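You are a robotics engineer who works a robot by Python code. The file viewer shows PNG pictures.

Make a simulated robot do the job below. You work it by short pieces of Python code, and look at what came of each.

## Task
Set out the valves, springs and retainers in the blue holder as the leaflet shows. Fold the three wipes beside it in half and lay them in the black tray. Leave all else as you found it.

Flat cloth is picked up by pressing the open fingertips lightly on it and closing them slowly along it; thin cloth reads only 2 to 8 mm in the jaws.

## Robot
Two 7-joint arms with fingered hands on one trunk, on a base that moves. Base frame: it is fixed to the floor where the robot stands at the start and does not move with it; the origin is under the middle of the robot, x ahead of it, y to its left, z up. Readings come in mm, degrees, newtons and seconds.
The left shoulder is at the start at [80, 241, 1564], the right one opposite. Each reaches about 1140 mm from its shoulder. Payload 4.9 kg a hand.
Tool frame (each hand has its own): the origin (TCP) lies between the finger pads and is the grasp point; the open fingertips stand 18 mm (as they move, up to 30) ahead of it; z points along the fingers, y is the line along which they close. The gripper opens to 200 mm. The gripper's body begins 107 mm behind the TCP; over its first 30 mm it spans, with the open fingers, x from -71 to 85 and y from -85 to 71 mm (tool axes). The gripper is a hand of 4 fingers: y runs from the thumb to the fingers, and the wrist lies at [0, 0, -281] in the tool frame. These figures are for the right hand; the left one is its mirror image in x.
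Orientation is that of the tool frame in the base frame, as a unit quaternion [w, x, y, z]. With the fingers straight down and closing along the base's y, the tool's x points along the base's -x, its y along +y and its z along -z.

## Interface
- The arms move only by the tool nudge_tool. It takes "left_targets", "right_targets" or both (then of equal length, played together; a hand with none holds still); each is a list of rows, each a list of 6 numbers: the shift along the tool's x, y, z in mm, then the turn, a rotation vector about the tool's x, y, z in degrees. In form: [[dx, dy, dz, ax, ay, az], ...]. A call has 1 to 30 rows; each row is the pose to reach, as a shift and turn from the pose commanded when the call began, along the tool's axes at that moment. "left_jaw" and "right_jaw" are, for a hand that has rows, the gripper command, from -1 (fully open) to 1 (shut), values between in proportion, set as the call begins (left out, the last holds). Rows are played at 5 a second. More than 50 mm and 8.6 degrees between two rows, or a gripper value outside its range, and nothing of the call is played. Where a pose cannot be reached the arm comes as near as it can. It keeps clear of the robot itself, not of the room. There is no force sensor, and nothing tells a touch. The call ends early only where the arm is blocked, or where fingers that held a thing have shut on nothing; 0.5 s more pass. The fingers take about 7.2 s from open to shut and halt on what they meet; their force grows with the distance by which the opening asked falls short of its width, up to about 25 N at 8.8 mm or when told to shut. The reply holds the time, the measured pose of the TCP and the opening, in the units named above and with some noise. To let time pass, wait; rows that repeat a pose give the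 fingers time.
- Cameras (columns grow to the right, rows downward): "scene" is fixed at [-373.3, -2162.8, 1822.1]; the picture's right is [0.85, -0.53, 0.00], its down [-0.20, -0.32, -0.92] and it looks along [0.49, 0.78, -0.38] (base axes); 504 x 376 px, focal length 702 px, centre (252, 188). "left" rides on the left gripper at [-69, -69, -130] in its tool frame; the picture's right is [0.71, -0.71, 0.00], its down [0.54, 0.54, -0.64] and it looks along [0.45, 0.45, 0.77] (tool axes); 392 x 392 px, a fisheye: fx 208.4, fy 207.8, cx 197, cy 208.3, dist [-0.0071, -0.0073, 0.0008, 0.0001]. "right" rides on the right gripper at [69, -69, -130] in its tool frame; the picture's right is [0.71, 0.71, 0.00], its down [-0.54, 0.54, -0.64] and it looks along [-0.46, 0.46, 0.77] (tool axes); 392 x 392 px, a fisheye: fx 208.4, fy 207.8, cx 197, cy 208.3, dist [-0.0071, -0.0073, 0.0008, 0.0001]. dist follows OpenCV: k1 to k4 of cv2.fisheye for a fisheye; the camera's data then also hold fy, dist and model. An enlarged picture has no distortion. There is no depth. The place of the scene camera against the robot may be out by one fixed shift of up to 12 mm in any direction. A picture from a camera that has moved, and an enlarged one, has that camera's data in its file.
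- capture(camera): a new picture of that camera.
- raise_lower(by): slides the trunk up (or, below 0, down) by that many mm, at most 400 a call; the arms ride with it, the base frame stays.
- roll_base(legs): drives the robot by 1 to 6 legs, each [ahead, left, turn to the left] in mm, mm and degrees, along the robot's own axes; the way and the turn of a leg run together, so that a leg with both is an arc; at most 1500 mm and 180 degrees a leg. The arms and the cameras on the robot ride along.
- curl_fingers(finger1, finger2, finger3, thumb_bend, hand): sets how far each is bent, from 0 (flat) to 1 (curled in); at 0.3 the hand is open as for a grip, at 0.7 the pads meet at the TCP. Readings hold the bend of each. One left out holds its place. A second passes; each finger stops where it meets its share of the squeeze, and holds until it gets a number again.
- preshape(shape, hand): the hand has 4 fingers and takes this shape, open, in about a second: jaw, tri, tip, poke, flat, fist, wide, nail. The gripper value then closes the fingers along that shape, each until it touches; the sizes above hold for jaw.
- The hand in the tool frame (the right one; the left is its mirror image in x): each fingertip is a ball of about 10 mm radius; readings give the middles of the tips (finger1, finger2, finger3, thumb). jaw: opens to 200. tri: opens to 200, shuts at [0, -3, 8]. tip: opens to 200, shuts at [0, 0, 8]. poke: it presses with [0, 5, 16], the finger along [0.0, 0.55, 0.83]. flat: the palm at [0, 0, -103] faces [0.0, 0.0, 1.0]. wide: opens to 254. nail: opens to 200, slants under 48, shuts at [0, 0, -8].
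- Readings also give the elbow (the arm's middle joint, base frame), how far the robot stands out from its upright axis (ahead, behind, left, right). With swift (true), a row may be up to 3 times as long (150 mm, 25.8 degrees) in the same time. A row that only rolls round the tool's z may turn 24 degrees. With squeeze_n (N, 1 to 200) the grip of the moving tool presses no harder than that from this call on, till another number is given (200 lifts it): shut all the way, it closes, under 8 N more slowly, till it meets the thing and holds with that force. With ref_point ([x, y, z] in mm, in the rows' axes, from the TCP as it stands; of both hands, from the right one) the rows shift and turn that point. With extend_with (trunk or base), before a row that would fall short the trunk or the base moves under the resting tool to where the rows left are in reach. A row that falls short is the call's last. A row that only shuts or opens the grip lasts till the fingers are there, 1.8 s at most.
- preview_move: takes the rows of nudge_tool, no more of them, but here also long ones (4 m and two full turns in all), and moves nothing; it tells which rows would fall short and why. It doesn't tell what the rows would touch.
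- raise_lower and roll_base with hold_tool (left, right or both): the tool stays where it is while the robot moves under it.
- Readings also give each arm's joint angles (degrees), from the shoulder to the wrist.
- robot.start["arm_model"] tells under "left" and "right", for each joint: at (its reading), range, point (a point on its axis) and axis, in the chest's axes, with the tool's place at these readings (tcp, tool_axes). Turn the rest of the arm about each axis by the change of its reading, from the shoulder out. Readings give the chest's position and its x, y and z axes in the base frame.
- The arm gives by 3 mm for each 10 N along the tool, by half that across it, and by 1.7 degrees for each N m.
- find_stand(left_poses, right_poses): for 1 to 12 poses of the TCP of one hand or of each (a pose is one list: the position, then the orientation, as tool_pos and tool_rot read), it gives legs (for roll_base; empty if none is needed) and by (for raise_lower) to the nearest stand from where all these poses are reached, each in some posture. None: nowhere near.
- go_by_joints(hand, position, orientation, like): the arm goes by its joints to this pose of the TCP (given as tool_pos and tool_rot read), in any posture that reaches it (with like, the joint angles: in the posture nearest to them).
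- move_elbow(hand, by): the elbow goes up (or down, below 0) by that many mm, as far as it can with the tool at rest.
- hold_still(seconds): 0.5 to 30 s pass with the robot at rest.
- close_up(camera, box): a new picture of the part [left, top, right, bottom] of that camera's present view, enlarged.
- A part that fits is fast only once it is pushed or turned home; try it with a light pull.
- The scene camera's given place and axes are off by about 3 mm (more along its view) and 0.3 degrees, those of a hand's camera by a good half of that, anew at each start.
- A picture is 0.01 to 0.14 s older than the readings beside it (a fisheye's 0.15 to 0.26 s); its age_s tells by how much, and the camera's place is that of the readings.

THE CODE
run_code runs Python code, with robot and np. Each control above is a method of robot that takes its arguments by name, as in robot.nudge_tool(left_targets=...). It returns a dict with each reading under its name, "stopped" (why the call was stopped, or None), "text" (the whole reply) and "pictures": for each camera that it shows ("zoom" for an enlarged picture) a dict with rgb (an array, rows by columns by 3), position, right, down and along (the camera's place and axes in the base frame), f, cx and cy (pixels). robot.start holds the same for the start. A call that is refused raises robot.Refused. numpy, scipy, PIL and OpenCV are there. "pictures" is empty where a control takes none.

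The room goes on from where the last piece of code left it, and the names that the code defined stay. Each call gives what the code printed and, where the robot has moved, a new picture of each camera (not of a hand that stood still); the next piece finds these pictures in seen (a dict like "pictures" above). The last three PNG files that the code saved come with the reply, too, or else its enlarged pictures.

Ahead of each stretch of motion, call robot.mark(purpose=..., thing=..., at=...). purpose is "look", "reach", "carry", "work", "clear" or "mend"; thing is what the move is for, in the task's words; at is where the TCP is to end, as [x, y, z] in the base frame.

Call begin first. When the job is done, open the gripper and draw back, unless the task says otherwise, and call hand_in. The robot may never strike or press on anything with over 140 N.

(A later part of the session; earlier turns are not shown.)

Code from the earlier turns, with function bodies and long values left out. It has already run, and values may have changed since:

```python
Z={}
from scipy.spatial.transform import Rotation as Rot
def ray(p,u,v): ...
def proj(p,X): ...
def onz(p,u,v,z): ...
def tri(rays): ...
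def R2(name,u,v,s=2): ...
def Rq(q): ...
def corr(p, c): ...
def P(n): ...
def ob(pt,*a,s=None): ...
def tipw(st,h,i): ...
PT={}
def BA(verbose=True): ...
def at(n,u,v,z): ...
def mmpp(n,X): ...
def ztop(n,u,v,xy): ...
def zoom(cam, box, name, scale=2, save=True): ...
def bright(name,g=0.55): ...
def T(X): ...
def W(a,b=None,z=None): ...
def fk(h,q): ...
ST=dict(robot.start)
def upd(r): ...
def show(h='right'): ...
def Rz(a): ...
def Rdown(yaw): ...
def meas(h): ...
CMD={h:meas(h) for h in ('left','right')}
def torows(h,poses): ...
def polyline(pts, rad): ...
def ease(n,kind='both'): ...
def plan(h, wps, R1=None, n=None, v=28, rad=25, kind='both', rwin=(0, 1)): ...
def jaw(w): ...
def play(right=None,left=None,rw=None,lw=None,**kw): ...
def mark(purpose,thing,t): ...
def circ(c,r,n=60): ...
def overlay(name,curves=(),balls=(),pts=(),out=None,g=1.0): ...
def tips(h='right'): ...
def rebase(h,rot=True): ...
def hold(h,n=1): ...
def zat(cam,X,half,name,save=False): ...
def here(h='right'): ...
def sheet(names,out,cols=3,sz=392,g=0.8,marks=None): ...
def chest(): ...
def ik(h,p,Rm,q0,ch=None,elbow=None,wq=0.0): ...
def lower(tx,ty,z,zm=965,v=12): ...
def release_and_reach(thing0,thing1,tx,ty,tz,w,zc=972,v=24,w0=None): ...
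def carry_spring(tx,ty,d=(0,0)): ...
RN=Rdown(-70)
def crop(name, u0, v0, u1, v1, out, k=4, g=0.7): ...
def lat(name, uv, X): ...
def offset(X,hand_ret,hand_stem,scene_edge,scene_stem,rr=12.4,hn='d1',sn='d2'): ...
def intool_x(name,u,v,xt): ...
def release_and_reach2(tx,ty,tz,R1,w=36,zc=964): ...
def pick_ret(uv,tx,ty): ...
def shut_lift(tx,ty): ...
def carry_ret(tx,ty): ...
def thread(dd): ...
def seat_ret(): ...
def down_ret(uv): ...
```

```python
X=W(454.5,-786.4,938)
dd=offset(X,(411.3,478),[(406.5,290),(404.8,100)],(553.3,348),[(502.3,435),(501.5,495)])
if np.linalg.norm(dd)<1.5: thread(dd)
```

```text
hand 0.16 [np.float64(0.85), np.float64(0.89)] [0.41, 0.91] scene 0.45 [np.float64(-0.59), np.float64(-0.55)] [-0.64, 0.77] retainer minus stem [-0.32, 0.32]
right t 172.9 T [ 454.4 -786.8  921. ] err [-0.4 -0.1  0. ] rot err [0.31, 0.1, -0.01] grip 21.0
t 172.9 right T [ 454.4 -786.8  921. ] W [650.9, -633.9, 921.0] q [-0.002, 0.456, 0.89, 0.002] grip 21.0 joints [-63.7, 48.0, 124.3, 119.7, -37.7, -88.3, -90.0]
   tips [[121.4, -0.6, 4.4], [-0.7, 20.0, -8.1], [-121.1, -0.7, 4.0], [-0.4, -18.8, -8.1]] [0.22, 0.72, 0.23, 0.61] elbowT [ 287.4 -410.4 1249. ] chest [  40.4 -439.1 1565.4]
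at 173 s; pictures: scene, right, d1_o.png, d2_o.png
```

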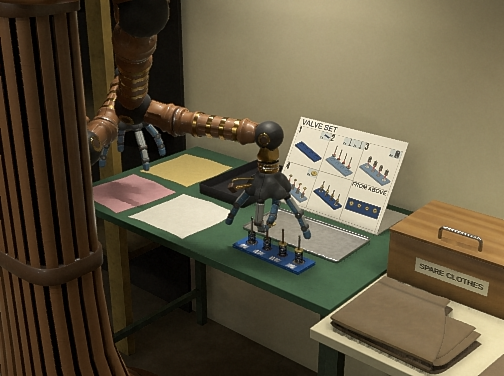

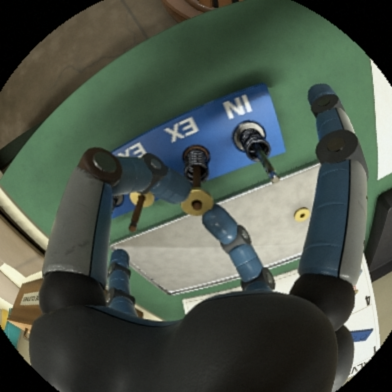

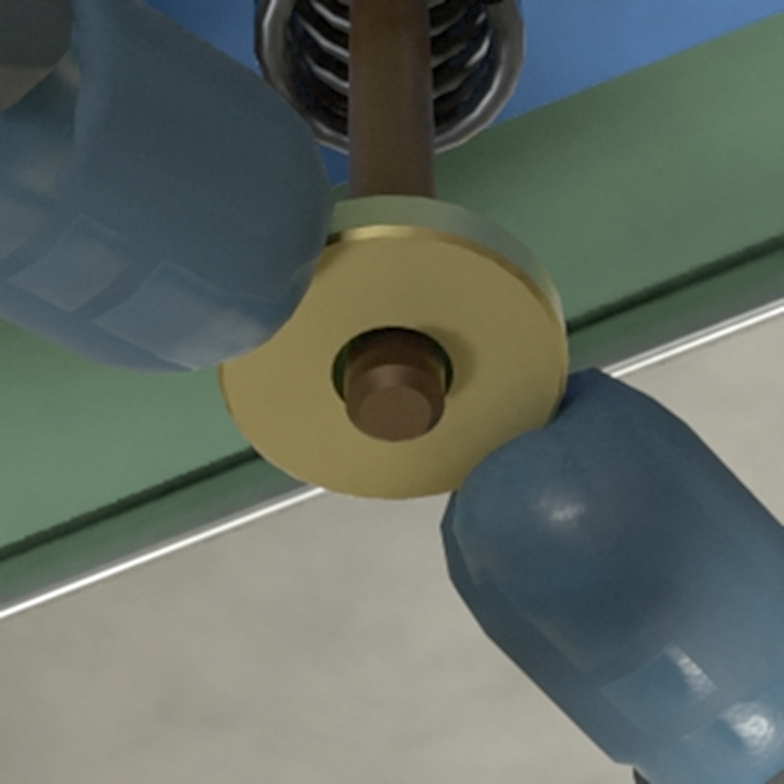

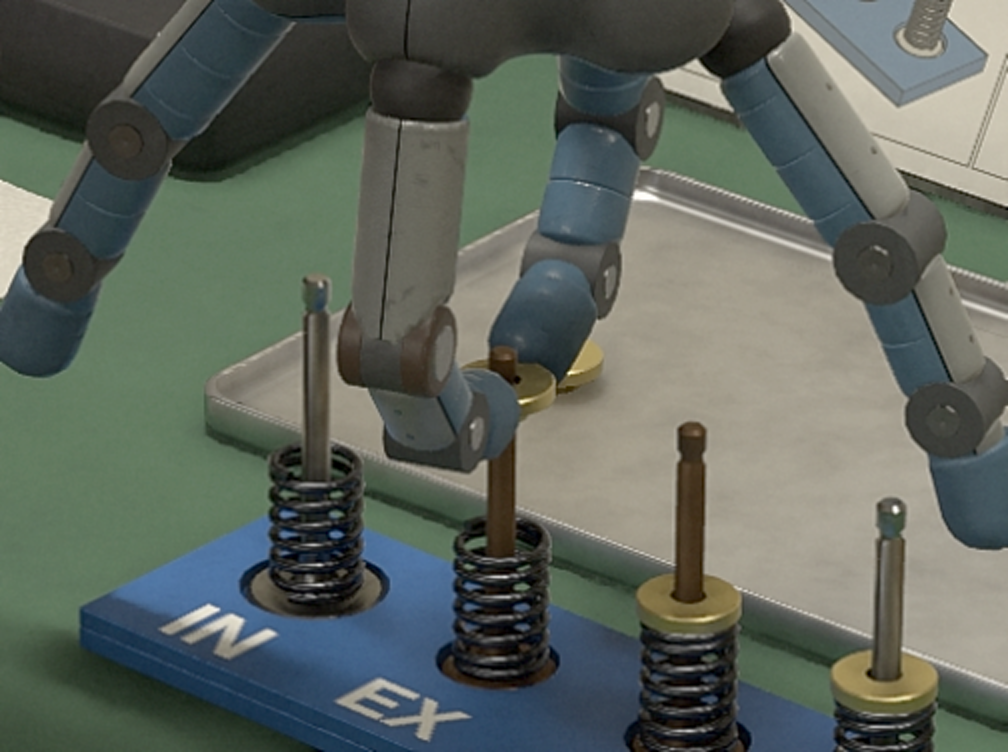

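```python
if seat_ret():
    sx,sy,_=T(PT['r1'])
    release_and_reach2(sx-2,sy,858,RN)
    X=PT['r1']
    zat('right',X,40,'e3'); overlay('e3',curves=[circ(X,12.4)],balls=[(t,10) for t in tips()],g=0.7)
    zat('scene',W(520,-760,880),47,'e4'); overlay('e4',g=0.7)
show()
```

```text
right t 175.4 T [ 455.2 -786.7  881.8] err [ 0.3  0.  -0.2] rot err [-0.0, -0.26, -0.01] grip 21.6
right t 177.5 T [ 454.7 -786.7  881.6] err [-0.1  0.  -0.4] rot err [-0.0, -0.26, -0.01] grip 36.7
t 177.5 right T [ 454.7 -786.7  881.6] W [651.2, -633.7, 881.6] q [0.002, 0.456, 0.89, 0.001] grip 36.7 joints [-64.2, 46.6, 126.9, 114.9, -35.4, -83.8, -88.7]
   tips [[143.1, 0.1, -10.8], [-0.1, 27.3, -7.8], [-142.8, -0.2, -9.9], [0.3, -28.2, -8.5]] [0.0, 0.69, 0.0, 0.58] elbowT [ 279.4 -416.5 1240. ] chest [  40.3 -438.9 1565.4]
right t 181.2 T [ 595.7 -682.8  857.5] err [-0.4  0.8 -0.5] rot err [-0.05, -0.1, -0.01] grip 36.7
t 181.2 right T [ 595.7 -682.8  857.5] W [758.7, -495.5, 857.5] q [0.001, 0.456, 0.89, 0.0] grip 36.7 joints [-61.1, 50.1, 113.5, 96.0, -46.3, -76.1, -68.8]
   tips [[142.4, 0.4, -10.4], [-0.3, 28.3, -8.0], [-142.7, 0.7, -11.3], [0.3, -28.2, -8.5]] [0.0, 0.69, 0.0, 0.58] elbowT [ 310.3 -406.5 1266. ] chest [  41.1 -438.6 1565. ]
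at 181 s; pictures: scene, right, d1_o.png, e3_o.png, e4_o.png
```

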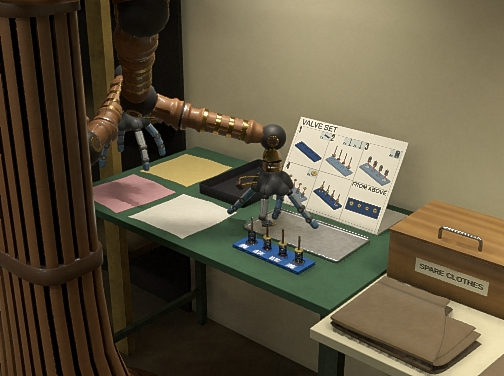

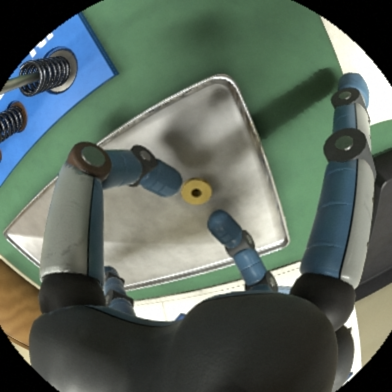

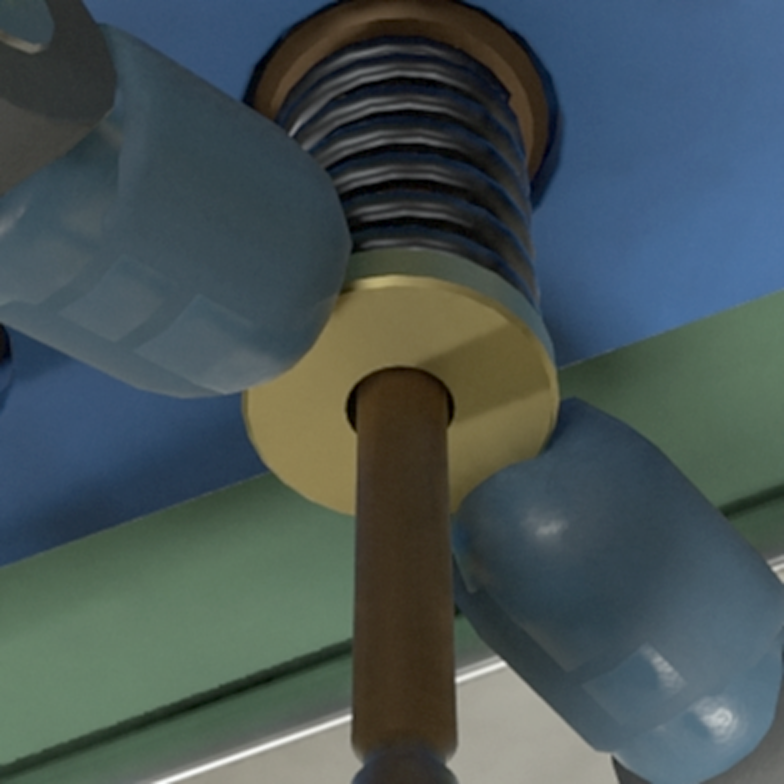

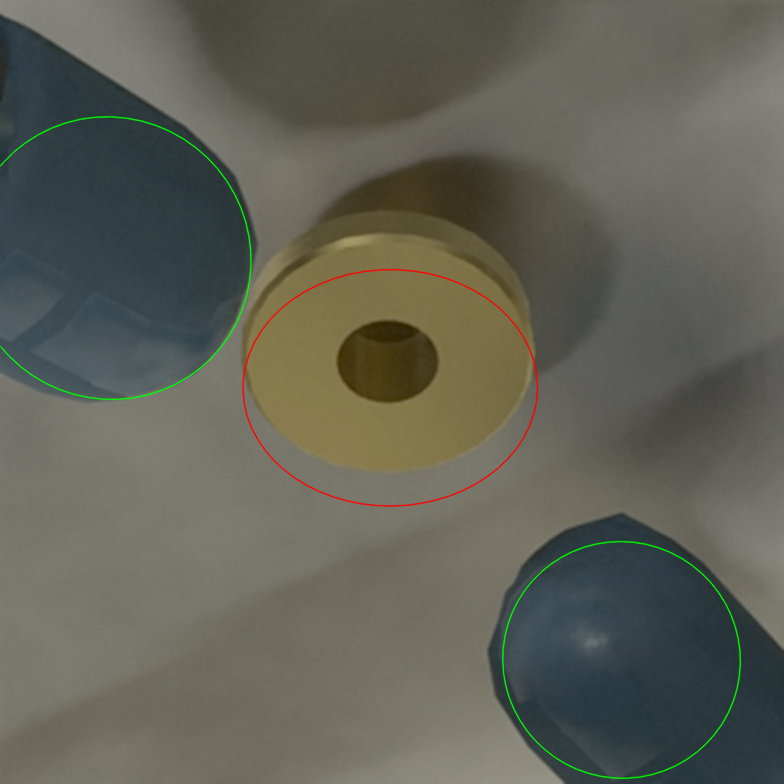

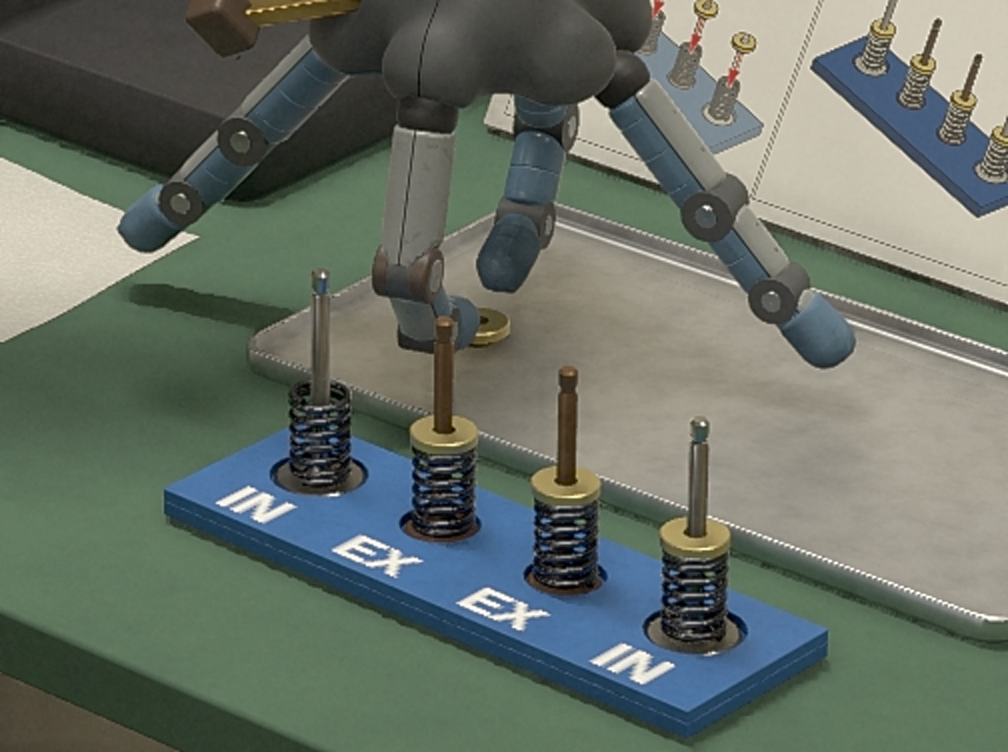

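```python
if down_ret((387.5,361)): shut_lift(455.2,-726)
```

```text
[ 595.  -682.5  851.5] [-0.7  0.4 -6. ]
right t 182.4 T [ 595.3 -683.   844.6] err [-0.1  0.2  0.8] rot err [-0.05, -0.1, -0.01] grip 37.1
t 182.4 right T [ 595.3 -683.   844.6] W [758.4, -495.8, 844.6] q [0.001, 0.456, 0.89, 0.0] grip 37.1 joints [-60.9, 49.2, 113.9, 94.3, -45.7, -75.0, -68.2]
   tips [[142.4, 0.4, -10.4], [-0.1, 26.3, -7.5], [-142.7, 0.7, -11.3], [0.3, -28.2, -8.5]] [0.0, 0.69, 0.0, 0.58] elbowT [ 309.2 -410.3 1261. ] chest [  40.8 -438.5 1565. ]
right t 184.2 T [ 595.  -682.6  845.8] err [-0.4  0.6  2. ] rot err [-0.21, -0.15, -0.01] grip 21.3
t 184.2 right T [ 595.  -682.6  845.8] W [758.0, -495.5, 845.8] q [0.002, 0.456, 0.89, -0.001] grip 21.3 joints [-61.0, 49.3, 113.9, 94.5, -45.7, -75.0, -68.2]
   tips [[132.7, 0.4, -2.4], [0.7, 20.5, -9.5], [-136.6, -0.3, -4.7], [0.3, -19.0, -8.1]] [0.13, 0.72, 0.1, 0.61] elbowT [ 308.3 -410.1 1261. ] chest [  40.2 -438.2 1565.1]
right t 185.3 T [ 595.3 -682.5  861.1] err [-0.1  0.7  0.1] rot err [-0.05, -0.1, -0.01] grip 21.3
t 185.3 right T [ 595.3 -682.5  861.1] W [758.2, -495.3, 861.1] q [0.001, 0.456, 0.89, 0.0] grip 21.3 joints [-61.1, 50.5, 113.7, 96.5, -46.5, -76.1, -69.2]
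   tips [[132.3, 0.2, -2.0], [0.7, 20.5, -9.5], [-126.3, -0.2, 2.4], [0.3, -19.0, -8.1]] [0.14, 0.72, 0.17, 0.61] elbowT [ 311.1 -403.6 1269. ] chest [  40.8 -438.4 1565.5]
at 185 s; pictures: scene, right, e1_o.png, e3_o.png
```

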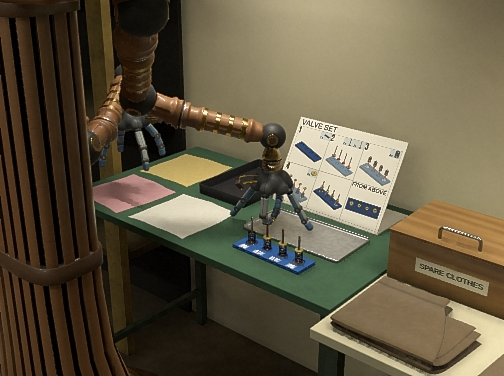

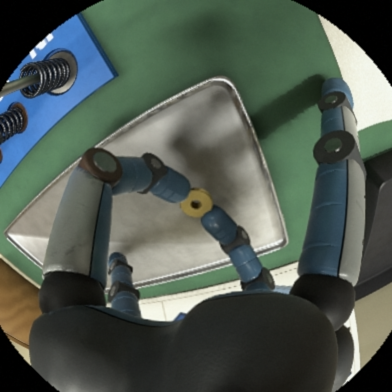

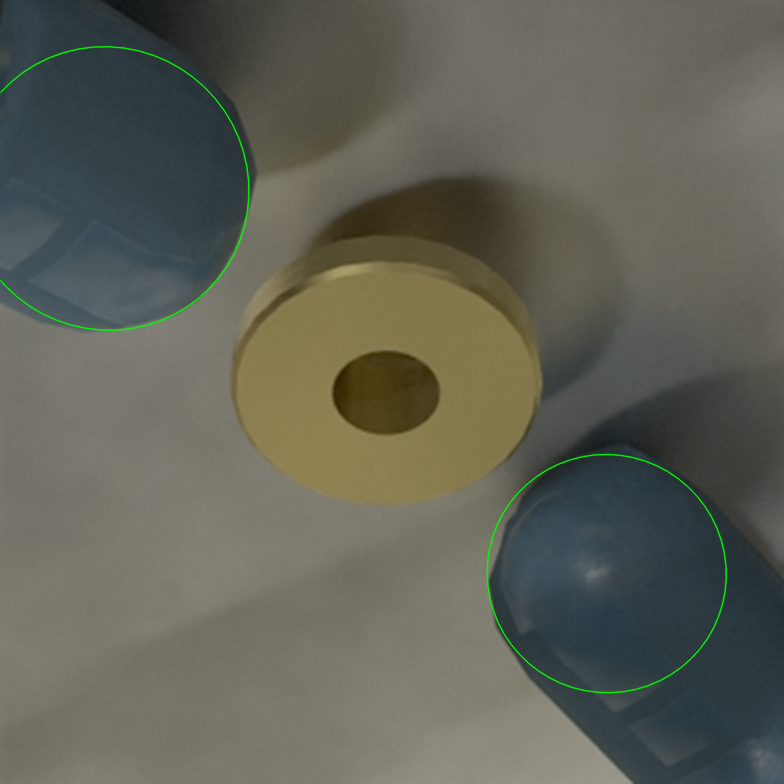

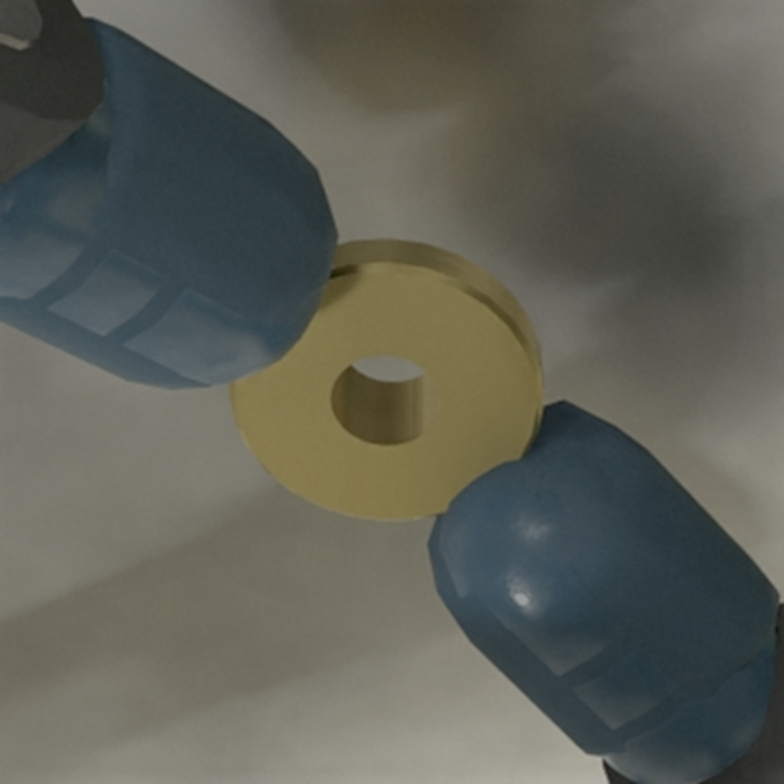

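```python
def ret_pose(name,z0=None):
    # fit the retainer's pose from hand-picked outline points
    pass
a=Z['e3']['rgb']
crop('e3',210,220,570,540,'k1',k=3,g=0.8)
```

```text
at 185 s; pictures: k1.png
```

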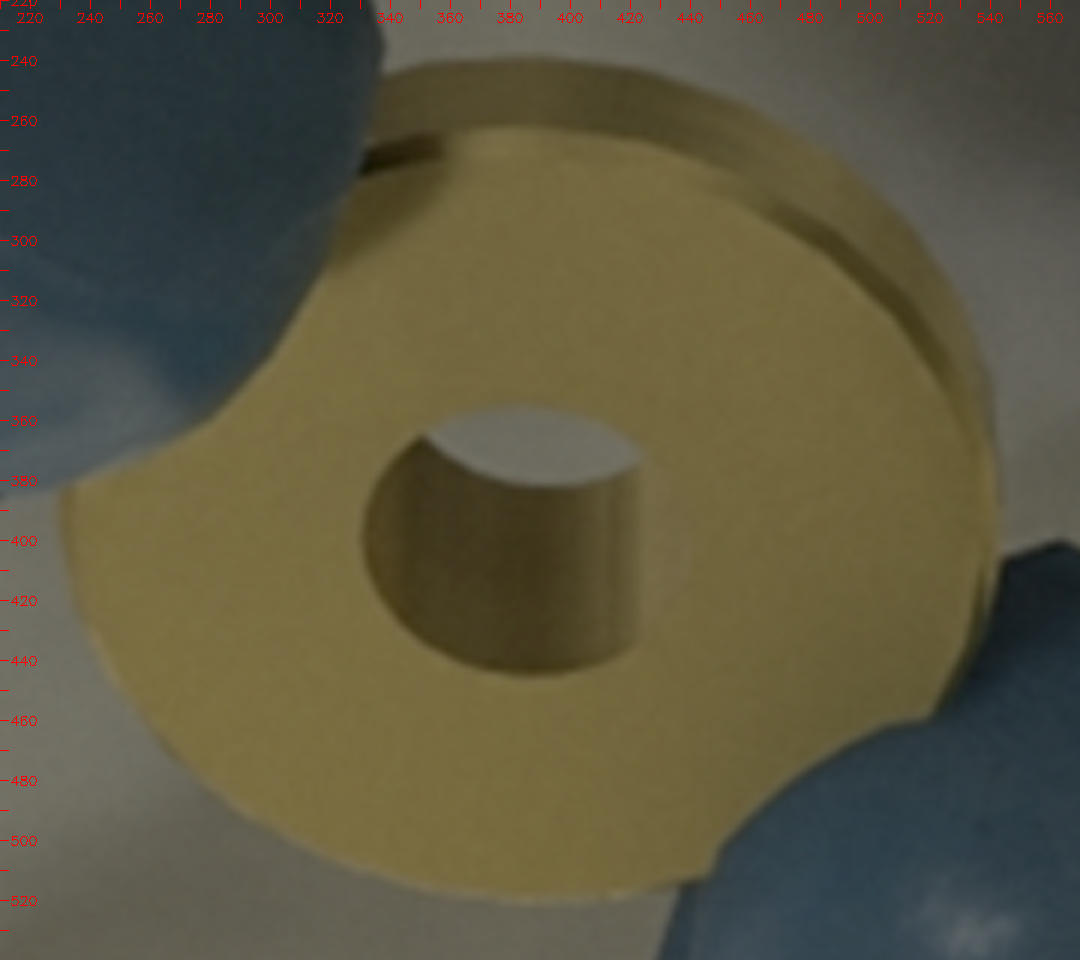

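```python
RN0=RN.copy()
RN=RN0@Rot.from_rotvec([np.radians(4.5),0,0]).as_matrix()
carry_ret(455.0,-726.0)
```

```text
every row is in reach 16
STOPPED: stopped in row 5 (right hand): the held thing left the tool; the commanded pose is now the measured one
right t 186.6 T [ 592.9 -683.2  903.4] err [137.9  42.8 -36.6] rot err [2.33, -3.24, -0.01] grip 0.0
time_s: 186.6
left_tool_pos: [494.8, -30.7, 986.2]
left_tool_rot: [0.001, 0.0, 1.0, -0.001]
left_grip_width: 199.9
left_shape: jaw
left_bend: [0.3, 0.3, 0.3, 0.3]
left_fingertips: [[-110.0, 0.1, 8.1], [0.2, 110.4, 8.6], [110.5, 0.2, 8.1], [0.3, -110.6, 8.2]]
left_joint angles: [-98.4, 25.5, 120.8, 126.9, -23.2, -111.3, 40.0]
left_elbow: [223.0, -326.0, 1153.0]
right_tool_pos: [756.1, -496.6, 903.4]
right_tool_rot: [-0.002, 0.456, 0.89, -0.004]
right_grip_width: 0.0
right_shape: nail
right_bend: [0.0, 0.75, 0.0, 0.65]
right_fingertips: [[141.0, 0.0, -7.7], [-0.1, 8.8, -7.5], [-144.9, 0.0, -11.6], [-0.1, -8.8, -7.8]]
right_joint angles: [-62.1, 52.3, 111.7, 101.7, -48.5, -80.7, -70.4]
right_elbow: [406.0, -293.0, 1280.0]
right joints allow a turn about the tool's z of: [270.0, -140.0]
trunk travel left (down, up): [-584.0, 256.0]
robot x, y, heading: [152.0, -408.7, 15.9]
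stands out: [630.0, 300.0, 390.0, 400.0]
chest position: [158.3, -410.8, 1565.5]
chest axes: [[0.9611, 0.2763, -0.003], [-0.2763, 0.9611, -0.0005], [0.0027, 0.0013, 1.0]]
stopped in row 5 (right hand): the held thing left the tool; the commanded pose is now the measured one
t 186.6 right T [ 592.9 -683.2  903.4] W [756.1, -496.6, 903.4] q [-0.002, 0.456, 0.89, -0.004] grip 0.0 joints [-62.1, 52.3, 111.7, 101.7, -48.5, -80.7, -70.4]
   tips [[141.0, 0.0, -7.7], [-0.1, 8.8, -7.5], [-144.9, 0.0, -11.6], [-0.1, -8.8, -7.8]] [0.0, 0.75, 0.0, 0.65] elbowT [ 311.2 -392.2 1280. ] chest [  40.8 -438.3 1565.5]
at 187 s; pictures: scene, right, k1.png, k2.png
```

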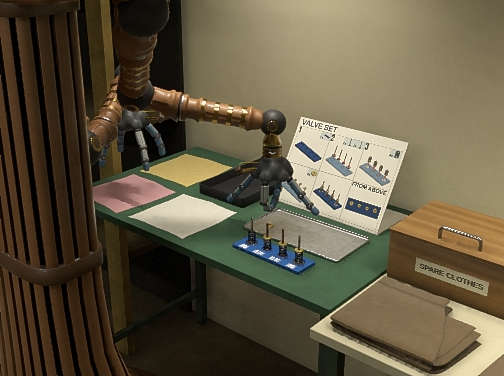

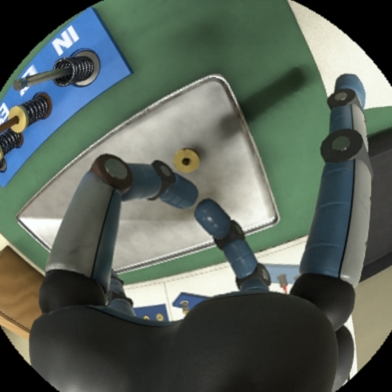

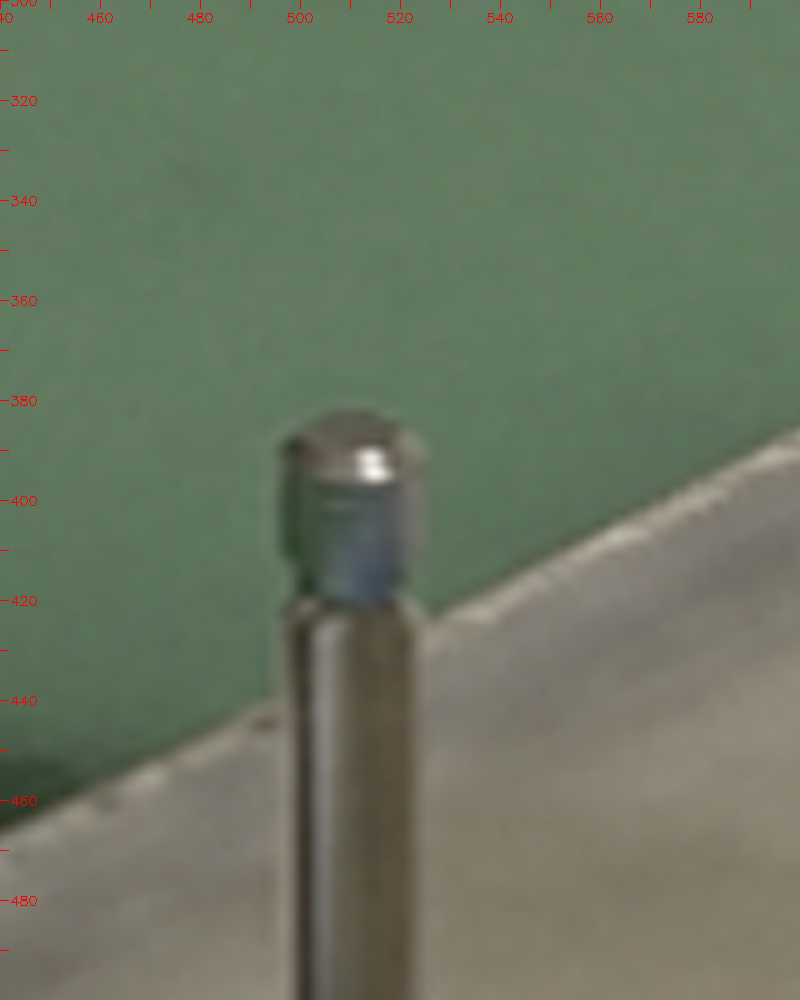

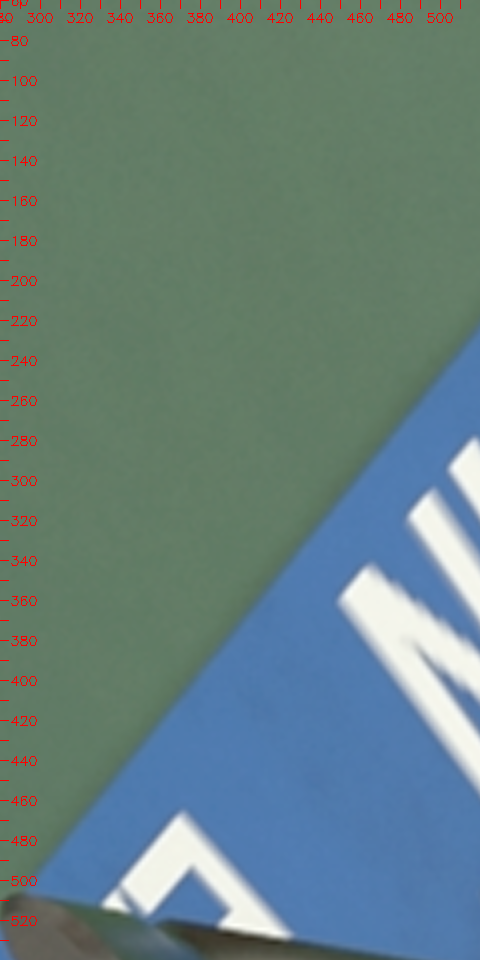

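```python
RN=RN0.copy()
zoom('right',[154,127,220,193],'e3'); overlay('e3',g=0.7)
zat('scene',W(590,-690,852),31,'e4'); overlay('e4',g=0.7)
```

```text
at 187 s; pictures: e3.png, e3_o.png, e4_o.png
```

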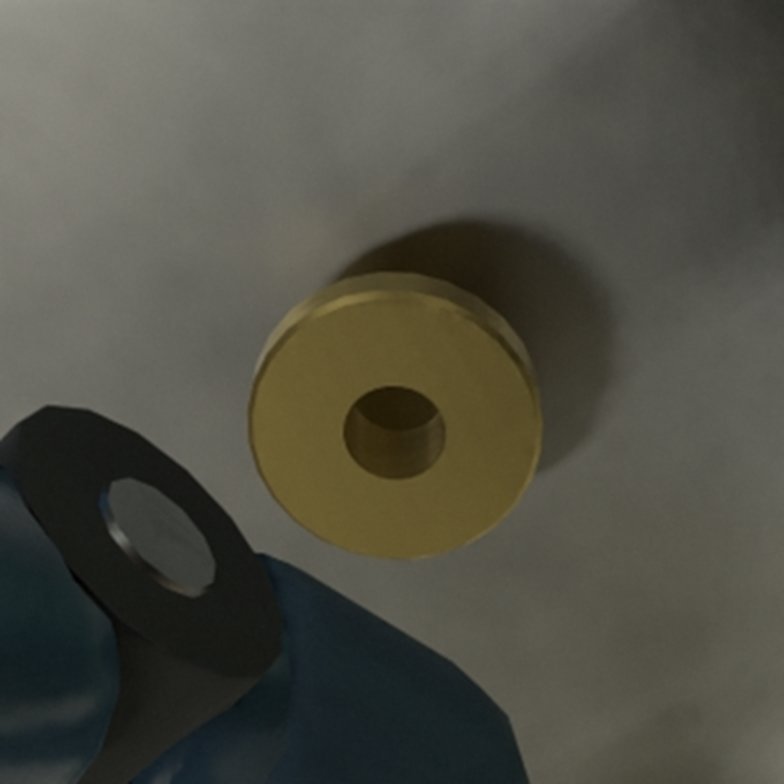

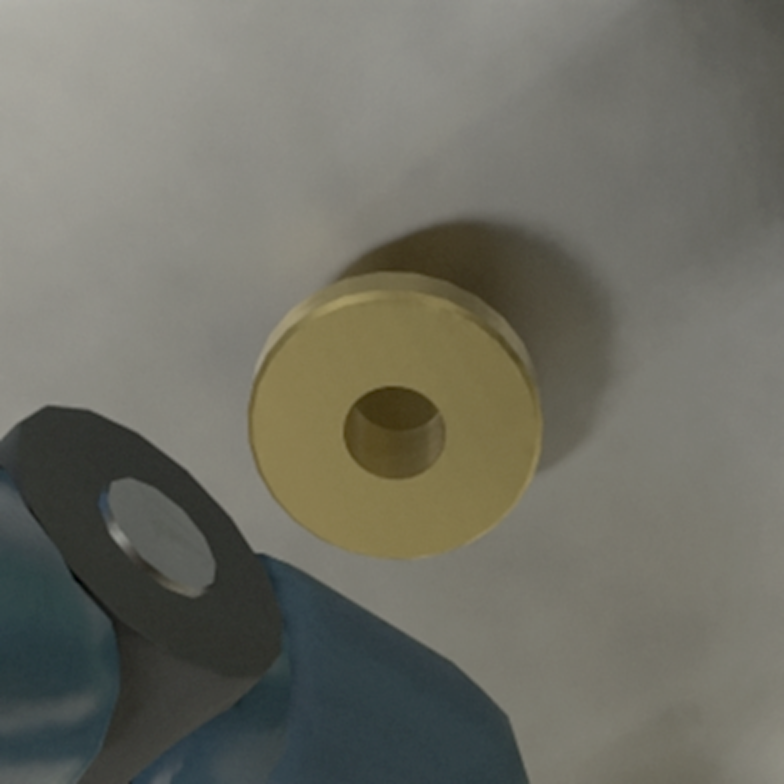

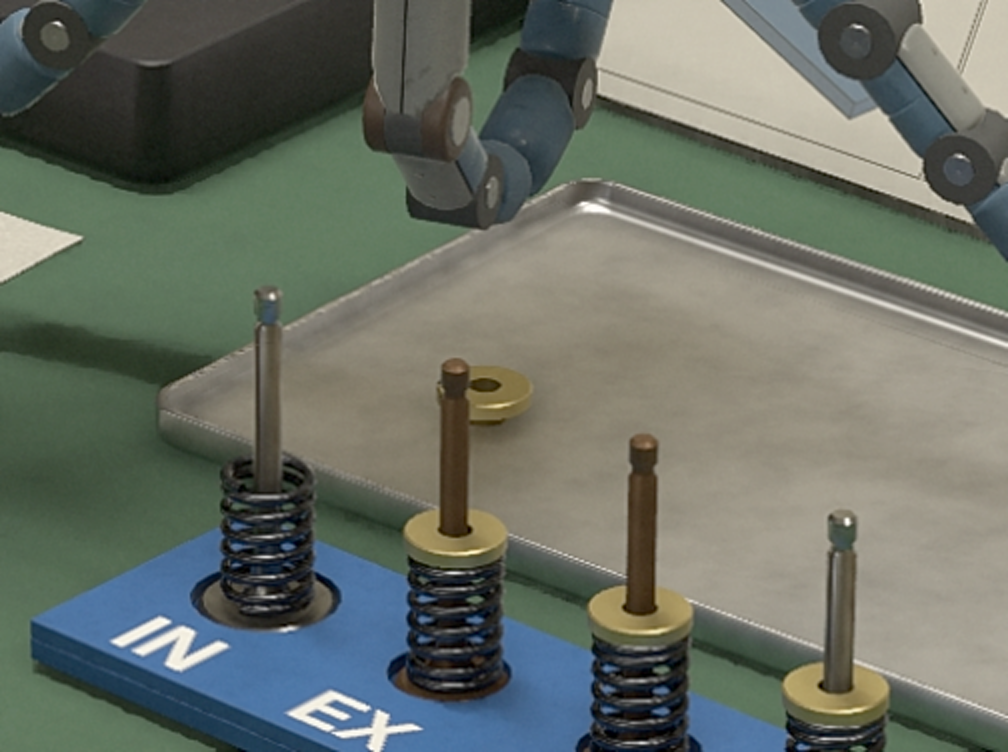

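```python
X=at('e4',485,385,851.7); print(T(X), T(at('e3',394.5,432,851.5))); PT['r1']=X
sx,sy,_=T(X)
R1=Rdown(-50)@Rot.from_rotvec([np.radians(-0.5),0,0]).as_matrix()
mark('mend','retainer',(sx-2,sy,845))
r=play(right=plan('right',[(sx-2,sy,880),(sx-2,sy,858)],R1,n=9,rad=10,rwin=(0,0.8)),rw=36)
zat('right',X,40,'e3'); overlay('e3',curves=[circ(X,12.4)],balls=[(t,10) for t in tips()],g=0.7)
show()
```

```text
[ 584.6 -686.8  851.7] [ 583.9 -689.5  851.5]
right t 188.7 T [ 582.5 -686.9  857.8] err [-0.1 -0.1 -0.2] rot err [0.02, 0.15, 0.17] grip 35.6
t 188.7 right T [ 582.5 -686.9  857.8] W [747.1, -503.0, 857.8] q [0.0, 0.293, 0.956, 0.004] grip 35.6 joints [-65.0, 45.2, 112.2, 98.1, -41.2, -80.4, -86.6]
   tips [[142.9, 0.8, -10.1], [0.2, 28.3, -7.8], [-144.0, -0.3, -11.5], [0.2, -27.7, -7.7]] [0.0, 0.68, 0.0, 0.58] elbowT [ 280.1 -417.7 1240. ] chest [  40.6 -438.7 1565.4]
at 189 s; pictures: scene, right, e3_o.png
```

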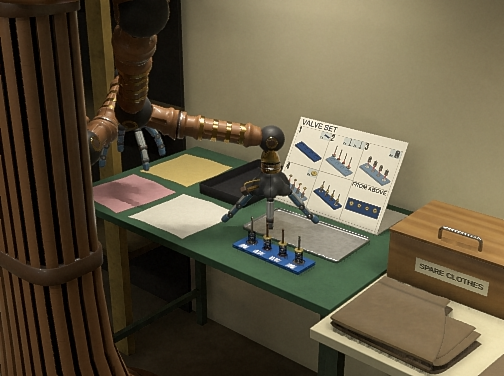

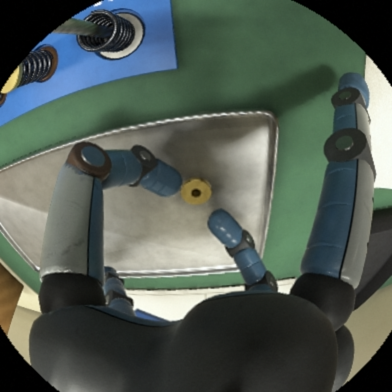

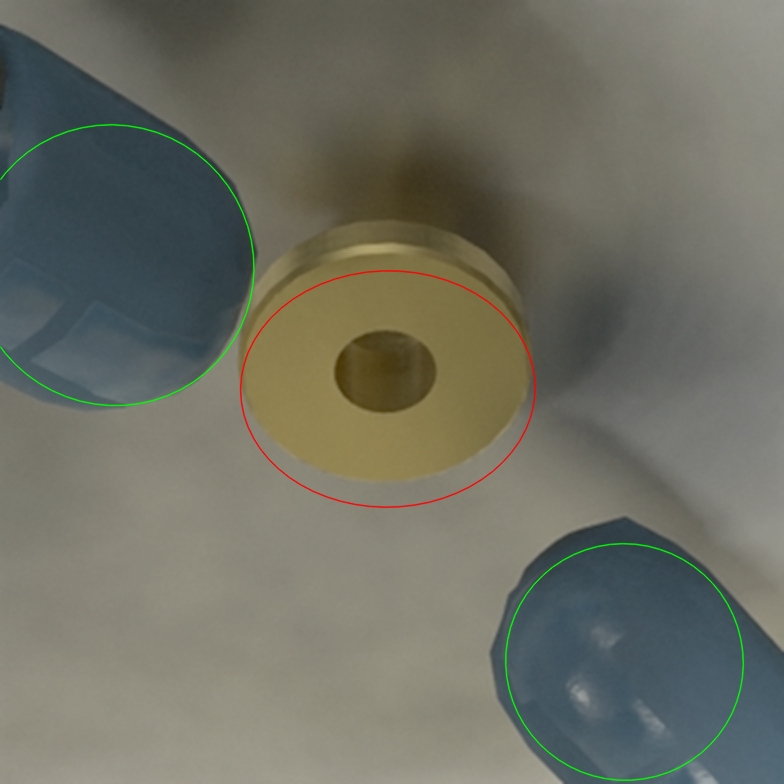

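```python
X=at('e3',385.5,371,851.5); d=T(X-meas('right')[0]); x,y,z=here(); x+=d[0]-0.45; y+=d[1]-0.4; print(T(X),d)
r=play(right=plan('right',[(x,y,853),(x,y,842.5)],R1,n=5,rad=3))
zat('right',X,40,'e1'); overlay('e1',balls=[(t,10) for t in tips()],g=0.7)
show()
if not r['stopped'] and meas('right')[0][2]<845.3:
    r=play(right=hold('right',5),rw=0,squeeze_n=5)
    show()
    zat('right',X,40,'e2'); overlay('e2',g=0.7)
    if not r['stopped'] and 18<ST['right_grip_width']<28:
        mark('carry','retainer',(455,-726,882))
        play(right=[(W(x,y,zz),R1) for zz in (846,850,854,857)])
        X=meas('right')[0]+[0,0,7]
        zat('right',X,40,'e3'); overlay('e3',g=0.7)
        show()
```

```text
[ 582.3 -686.8  851.5] [-0.3  0.1 -6.3]
right t 189.9 T [ 582.1 -687.4  844.6] err [ 0.2 -0.3  2.1] rot err [0.02, 0.15, 0.06] grip 36.5
t 189.9 right T [ 582.1 -687.4  844.6] W [746.8, -503.6, 844.6] q [0.0, 0.294, 0.956, 0.004] grip 36.5 joints [-64.8, 44.4, 112.6, 96.3, -40.5, -79.1, -86.0]
   tips [[142.9, 0.8, -10.1], [-0.2, 26.0, -8.2], [-144.0, -0.3, -11.5], [0.3, -27.9, -9.3]] [0.0, 0.69, 0.0, 0.58] elbowT [ 278.8 -422.5 1235. ] chest [  40.4 -438.5 1565.6]
right t 191.7 T [ 581.9 -687.2  844.6] err [ 0.  -0.   2.1] rot err [-0.08, -0.18, 0.17] grip 23.2
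t 191.7 right T [ 581.9 -687.2  844.6] W [746.6, -503.4, 844.6] q [0.003, 0.293, 0.956, 0.004] grip 23.2 joints [-65.1, 44.4, 112.7, 96.4, -40.4, -78.8, -85.9]
   tips [[132.7, -0.3, -3.7], [0.1, 19.8, -8.8], [-137.8, 0.1, -5.9], [1.1, -19.9, -9.0]] [0.14, 0.72, 0.1, 0.6] elbowT [ 278.1 -421.3 1235. ] chest [  40.1 -438.2 1565.5]
right t 192.8 T [ 582.  -687.6  856.7] err [ 0.1 -0.5 -0.3] rot err [0.02, 0.15, 0.17] grip 23.2
t 192.8 right T [ 582.  -687.6  856.7] W [746.8, -503.8, 856.7] q [0.0, 0.293, 0.956, 0.004] grip 23.2 joints [-65.2, 44.9, 112.2, 98.0, -40.8, -80.5, -86.4]
   tips [[122.6, 0.7, 2.9], [0.1, 19.8, -8.8], [-131.7, 0.8, -0.4], [1.1, -19.9, -9.0]] [0.21, 0.72, 0.14, 0.6] elbowT [ 278.9 -418.4 1237. ] chest [  40.8 -438.6 1565.4]
at 193 s; pictures: scene, right, e1_o.png, e2_o.png, e3_o.png
```

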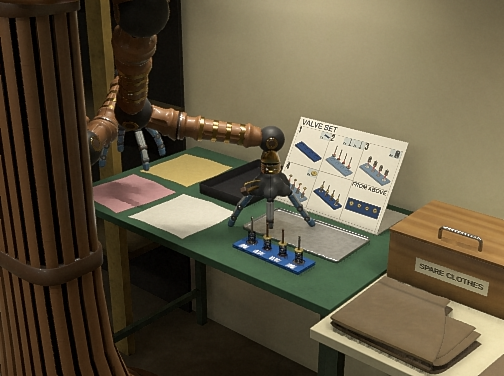

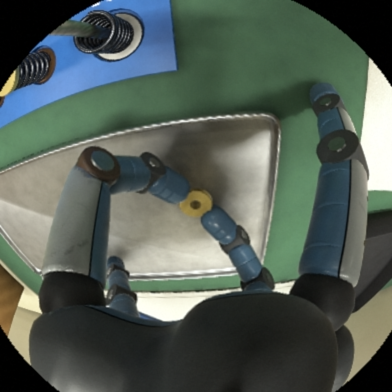

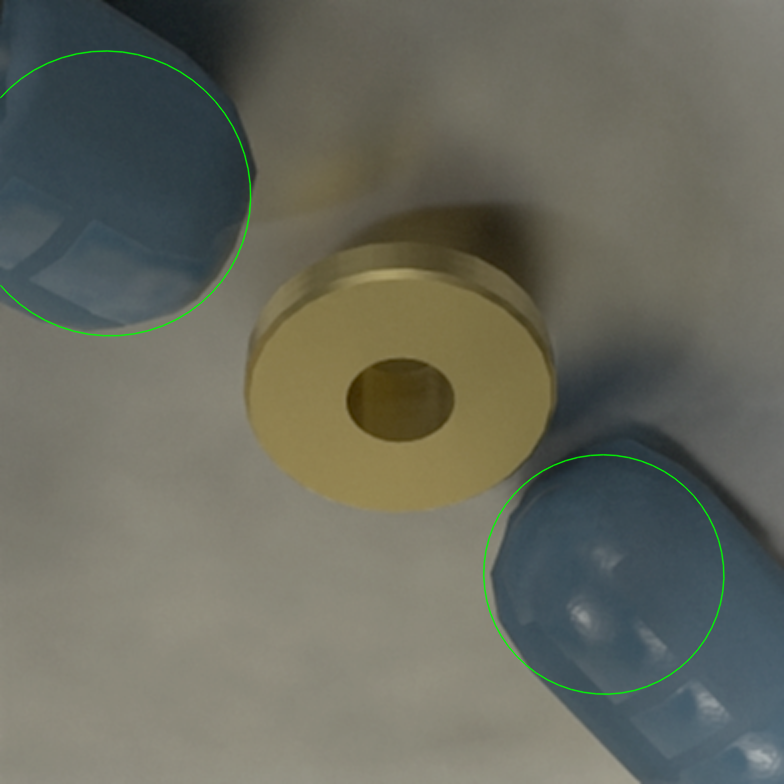

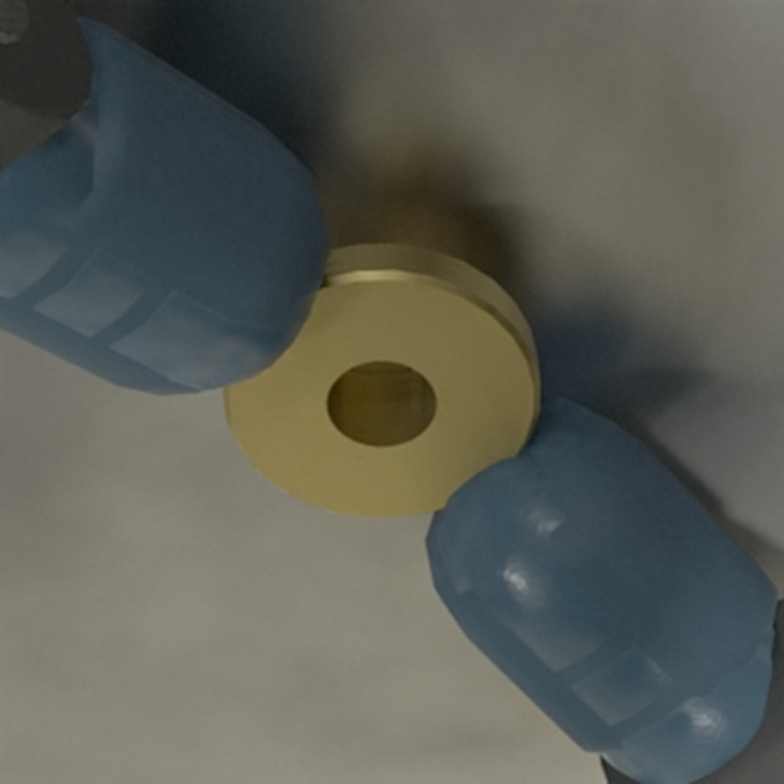

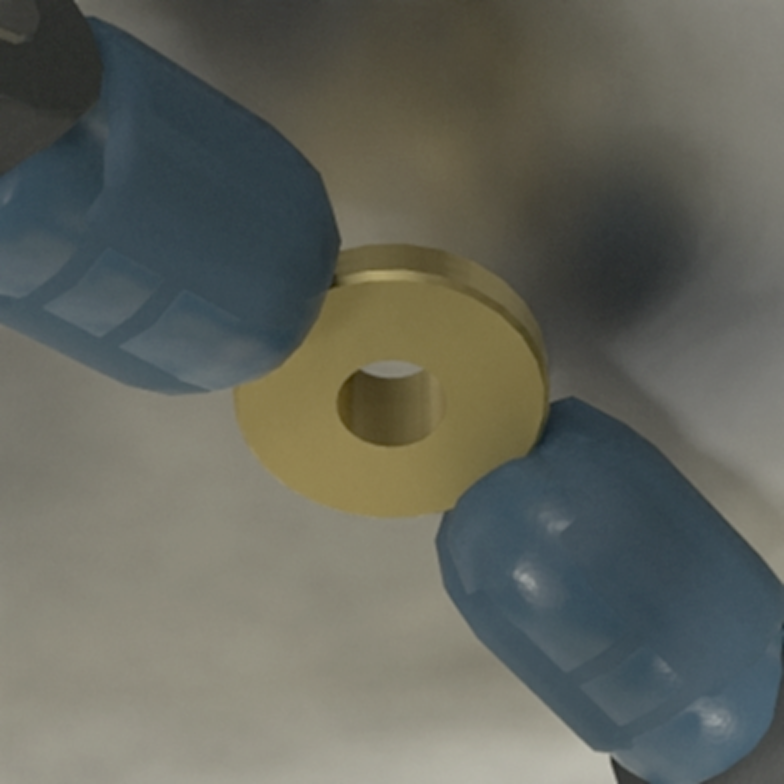

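```python
carry_ret(455.0,-726.0)
```

```text
every row is in reach 15
right t 196.1 T [ 454.9 -726.7  939.7] err [-0.1 -0.7 -0.3] rot err [-0.0, 0.0, 0.15] grip 23.2
t 196.1 right T [ 454.9 -726.7  939.7] W [635.1, -575.9, 939.7] q [0.0, 0.455, 0.891, 0.0] grip 23.2 joints [-70.9, 53.5, 125.8, 123.2, -40.6, -86.1, -86.1]
   tips [[122.6, 0.7, 2.9], [0.1, 19.8, -8.8], [-130.3, -0.2, -1.6], [1.1, -19.9, -9.0]] [0.21, 0.72, 0.14, 0.6] elbowT [ 259.9 -364.2 1280. ] chest [  40.2 -438.6 1565.9]
at 196 s; pictures: scene, right, k1.png, k2.png
```

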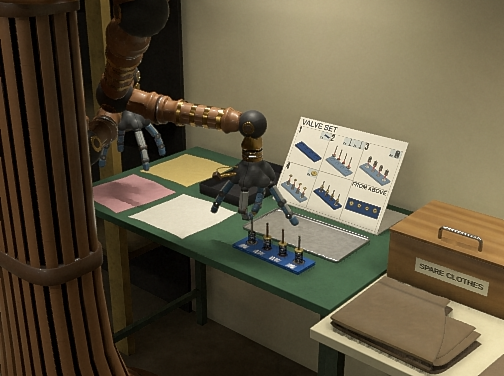

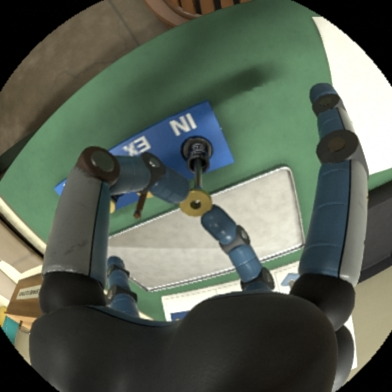

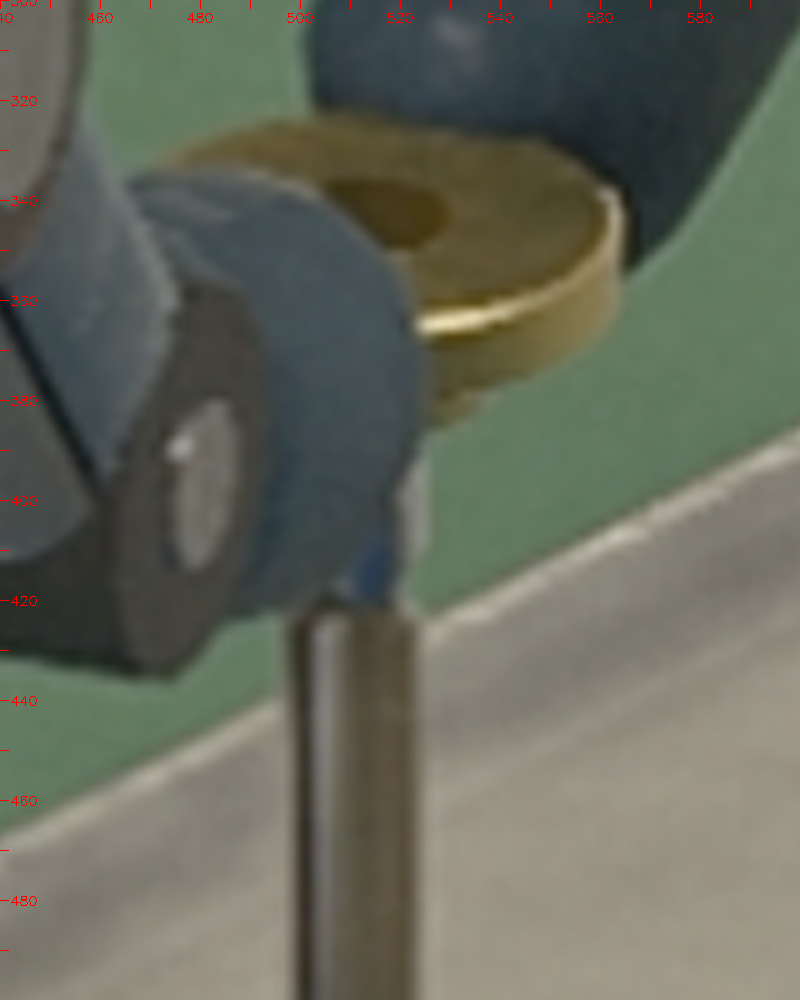

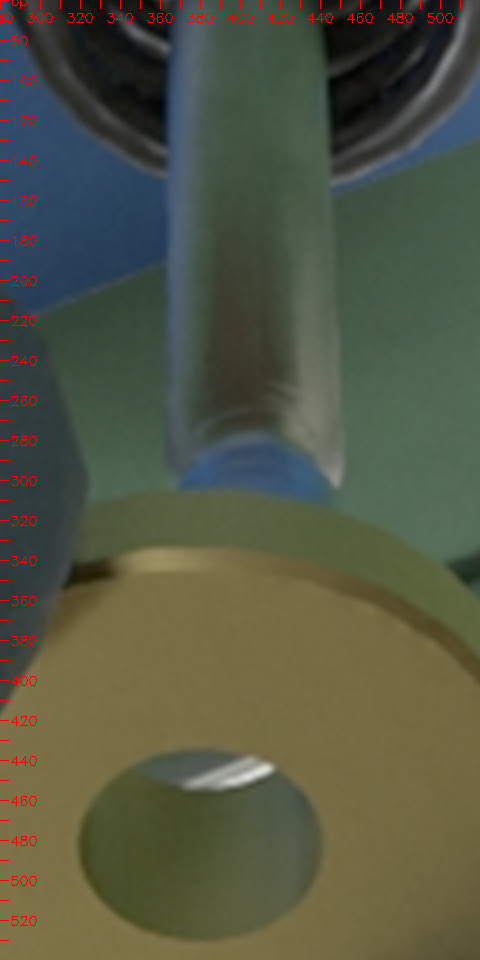

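```python
X=W(455,-726,938)
dd=offset(X,(381,470),[(407.2,285),(404,100)],(564.8,350),[(511.3,430),(511.6,495)])
x,y,z=here()
play(right=[(W(x-dd[0],y-dd[1],939),RN)]*2)
zat('right',X,36,'d1'); zat('scene',X,31,'d2')
crop('d2',440,300,600,500,'k1',k=5)
crop('d1',280,60,520,540,'k2',k=2)
```

```text
hand -2.08 [np.float64(1.19), np.float64(1.2)] [0.42, 0.91] scene -0.52 [np.float64(-0.96), np.float64(-1.05)] [-0.66, 0.75] retainer minus stem [-1.19, -1.74]
right t 196.6 T [ 456.2 -724.8  939.3] err [-0.  -0.6  0.3] rot err [0.0, 0.0, 0.15] grip 23.2
at 197 s; pictures: scene, k1.png, k2.png
```

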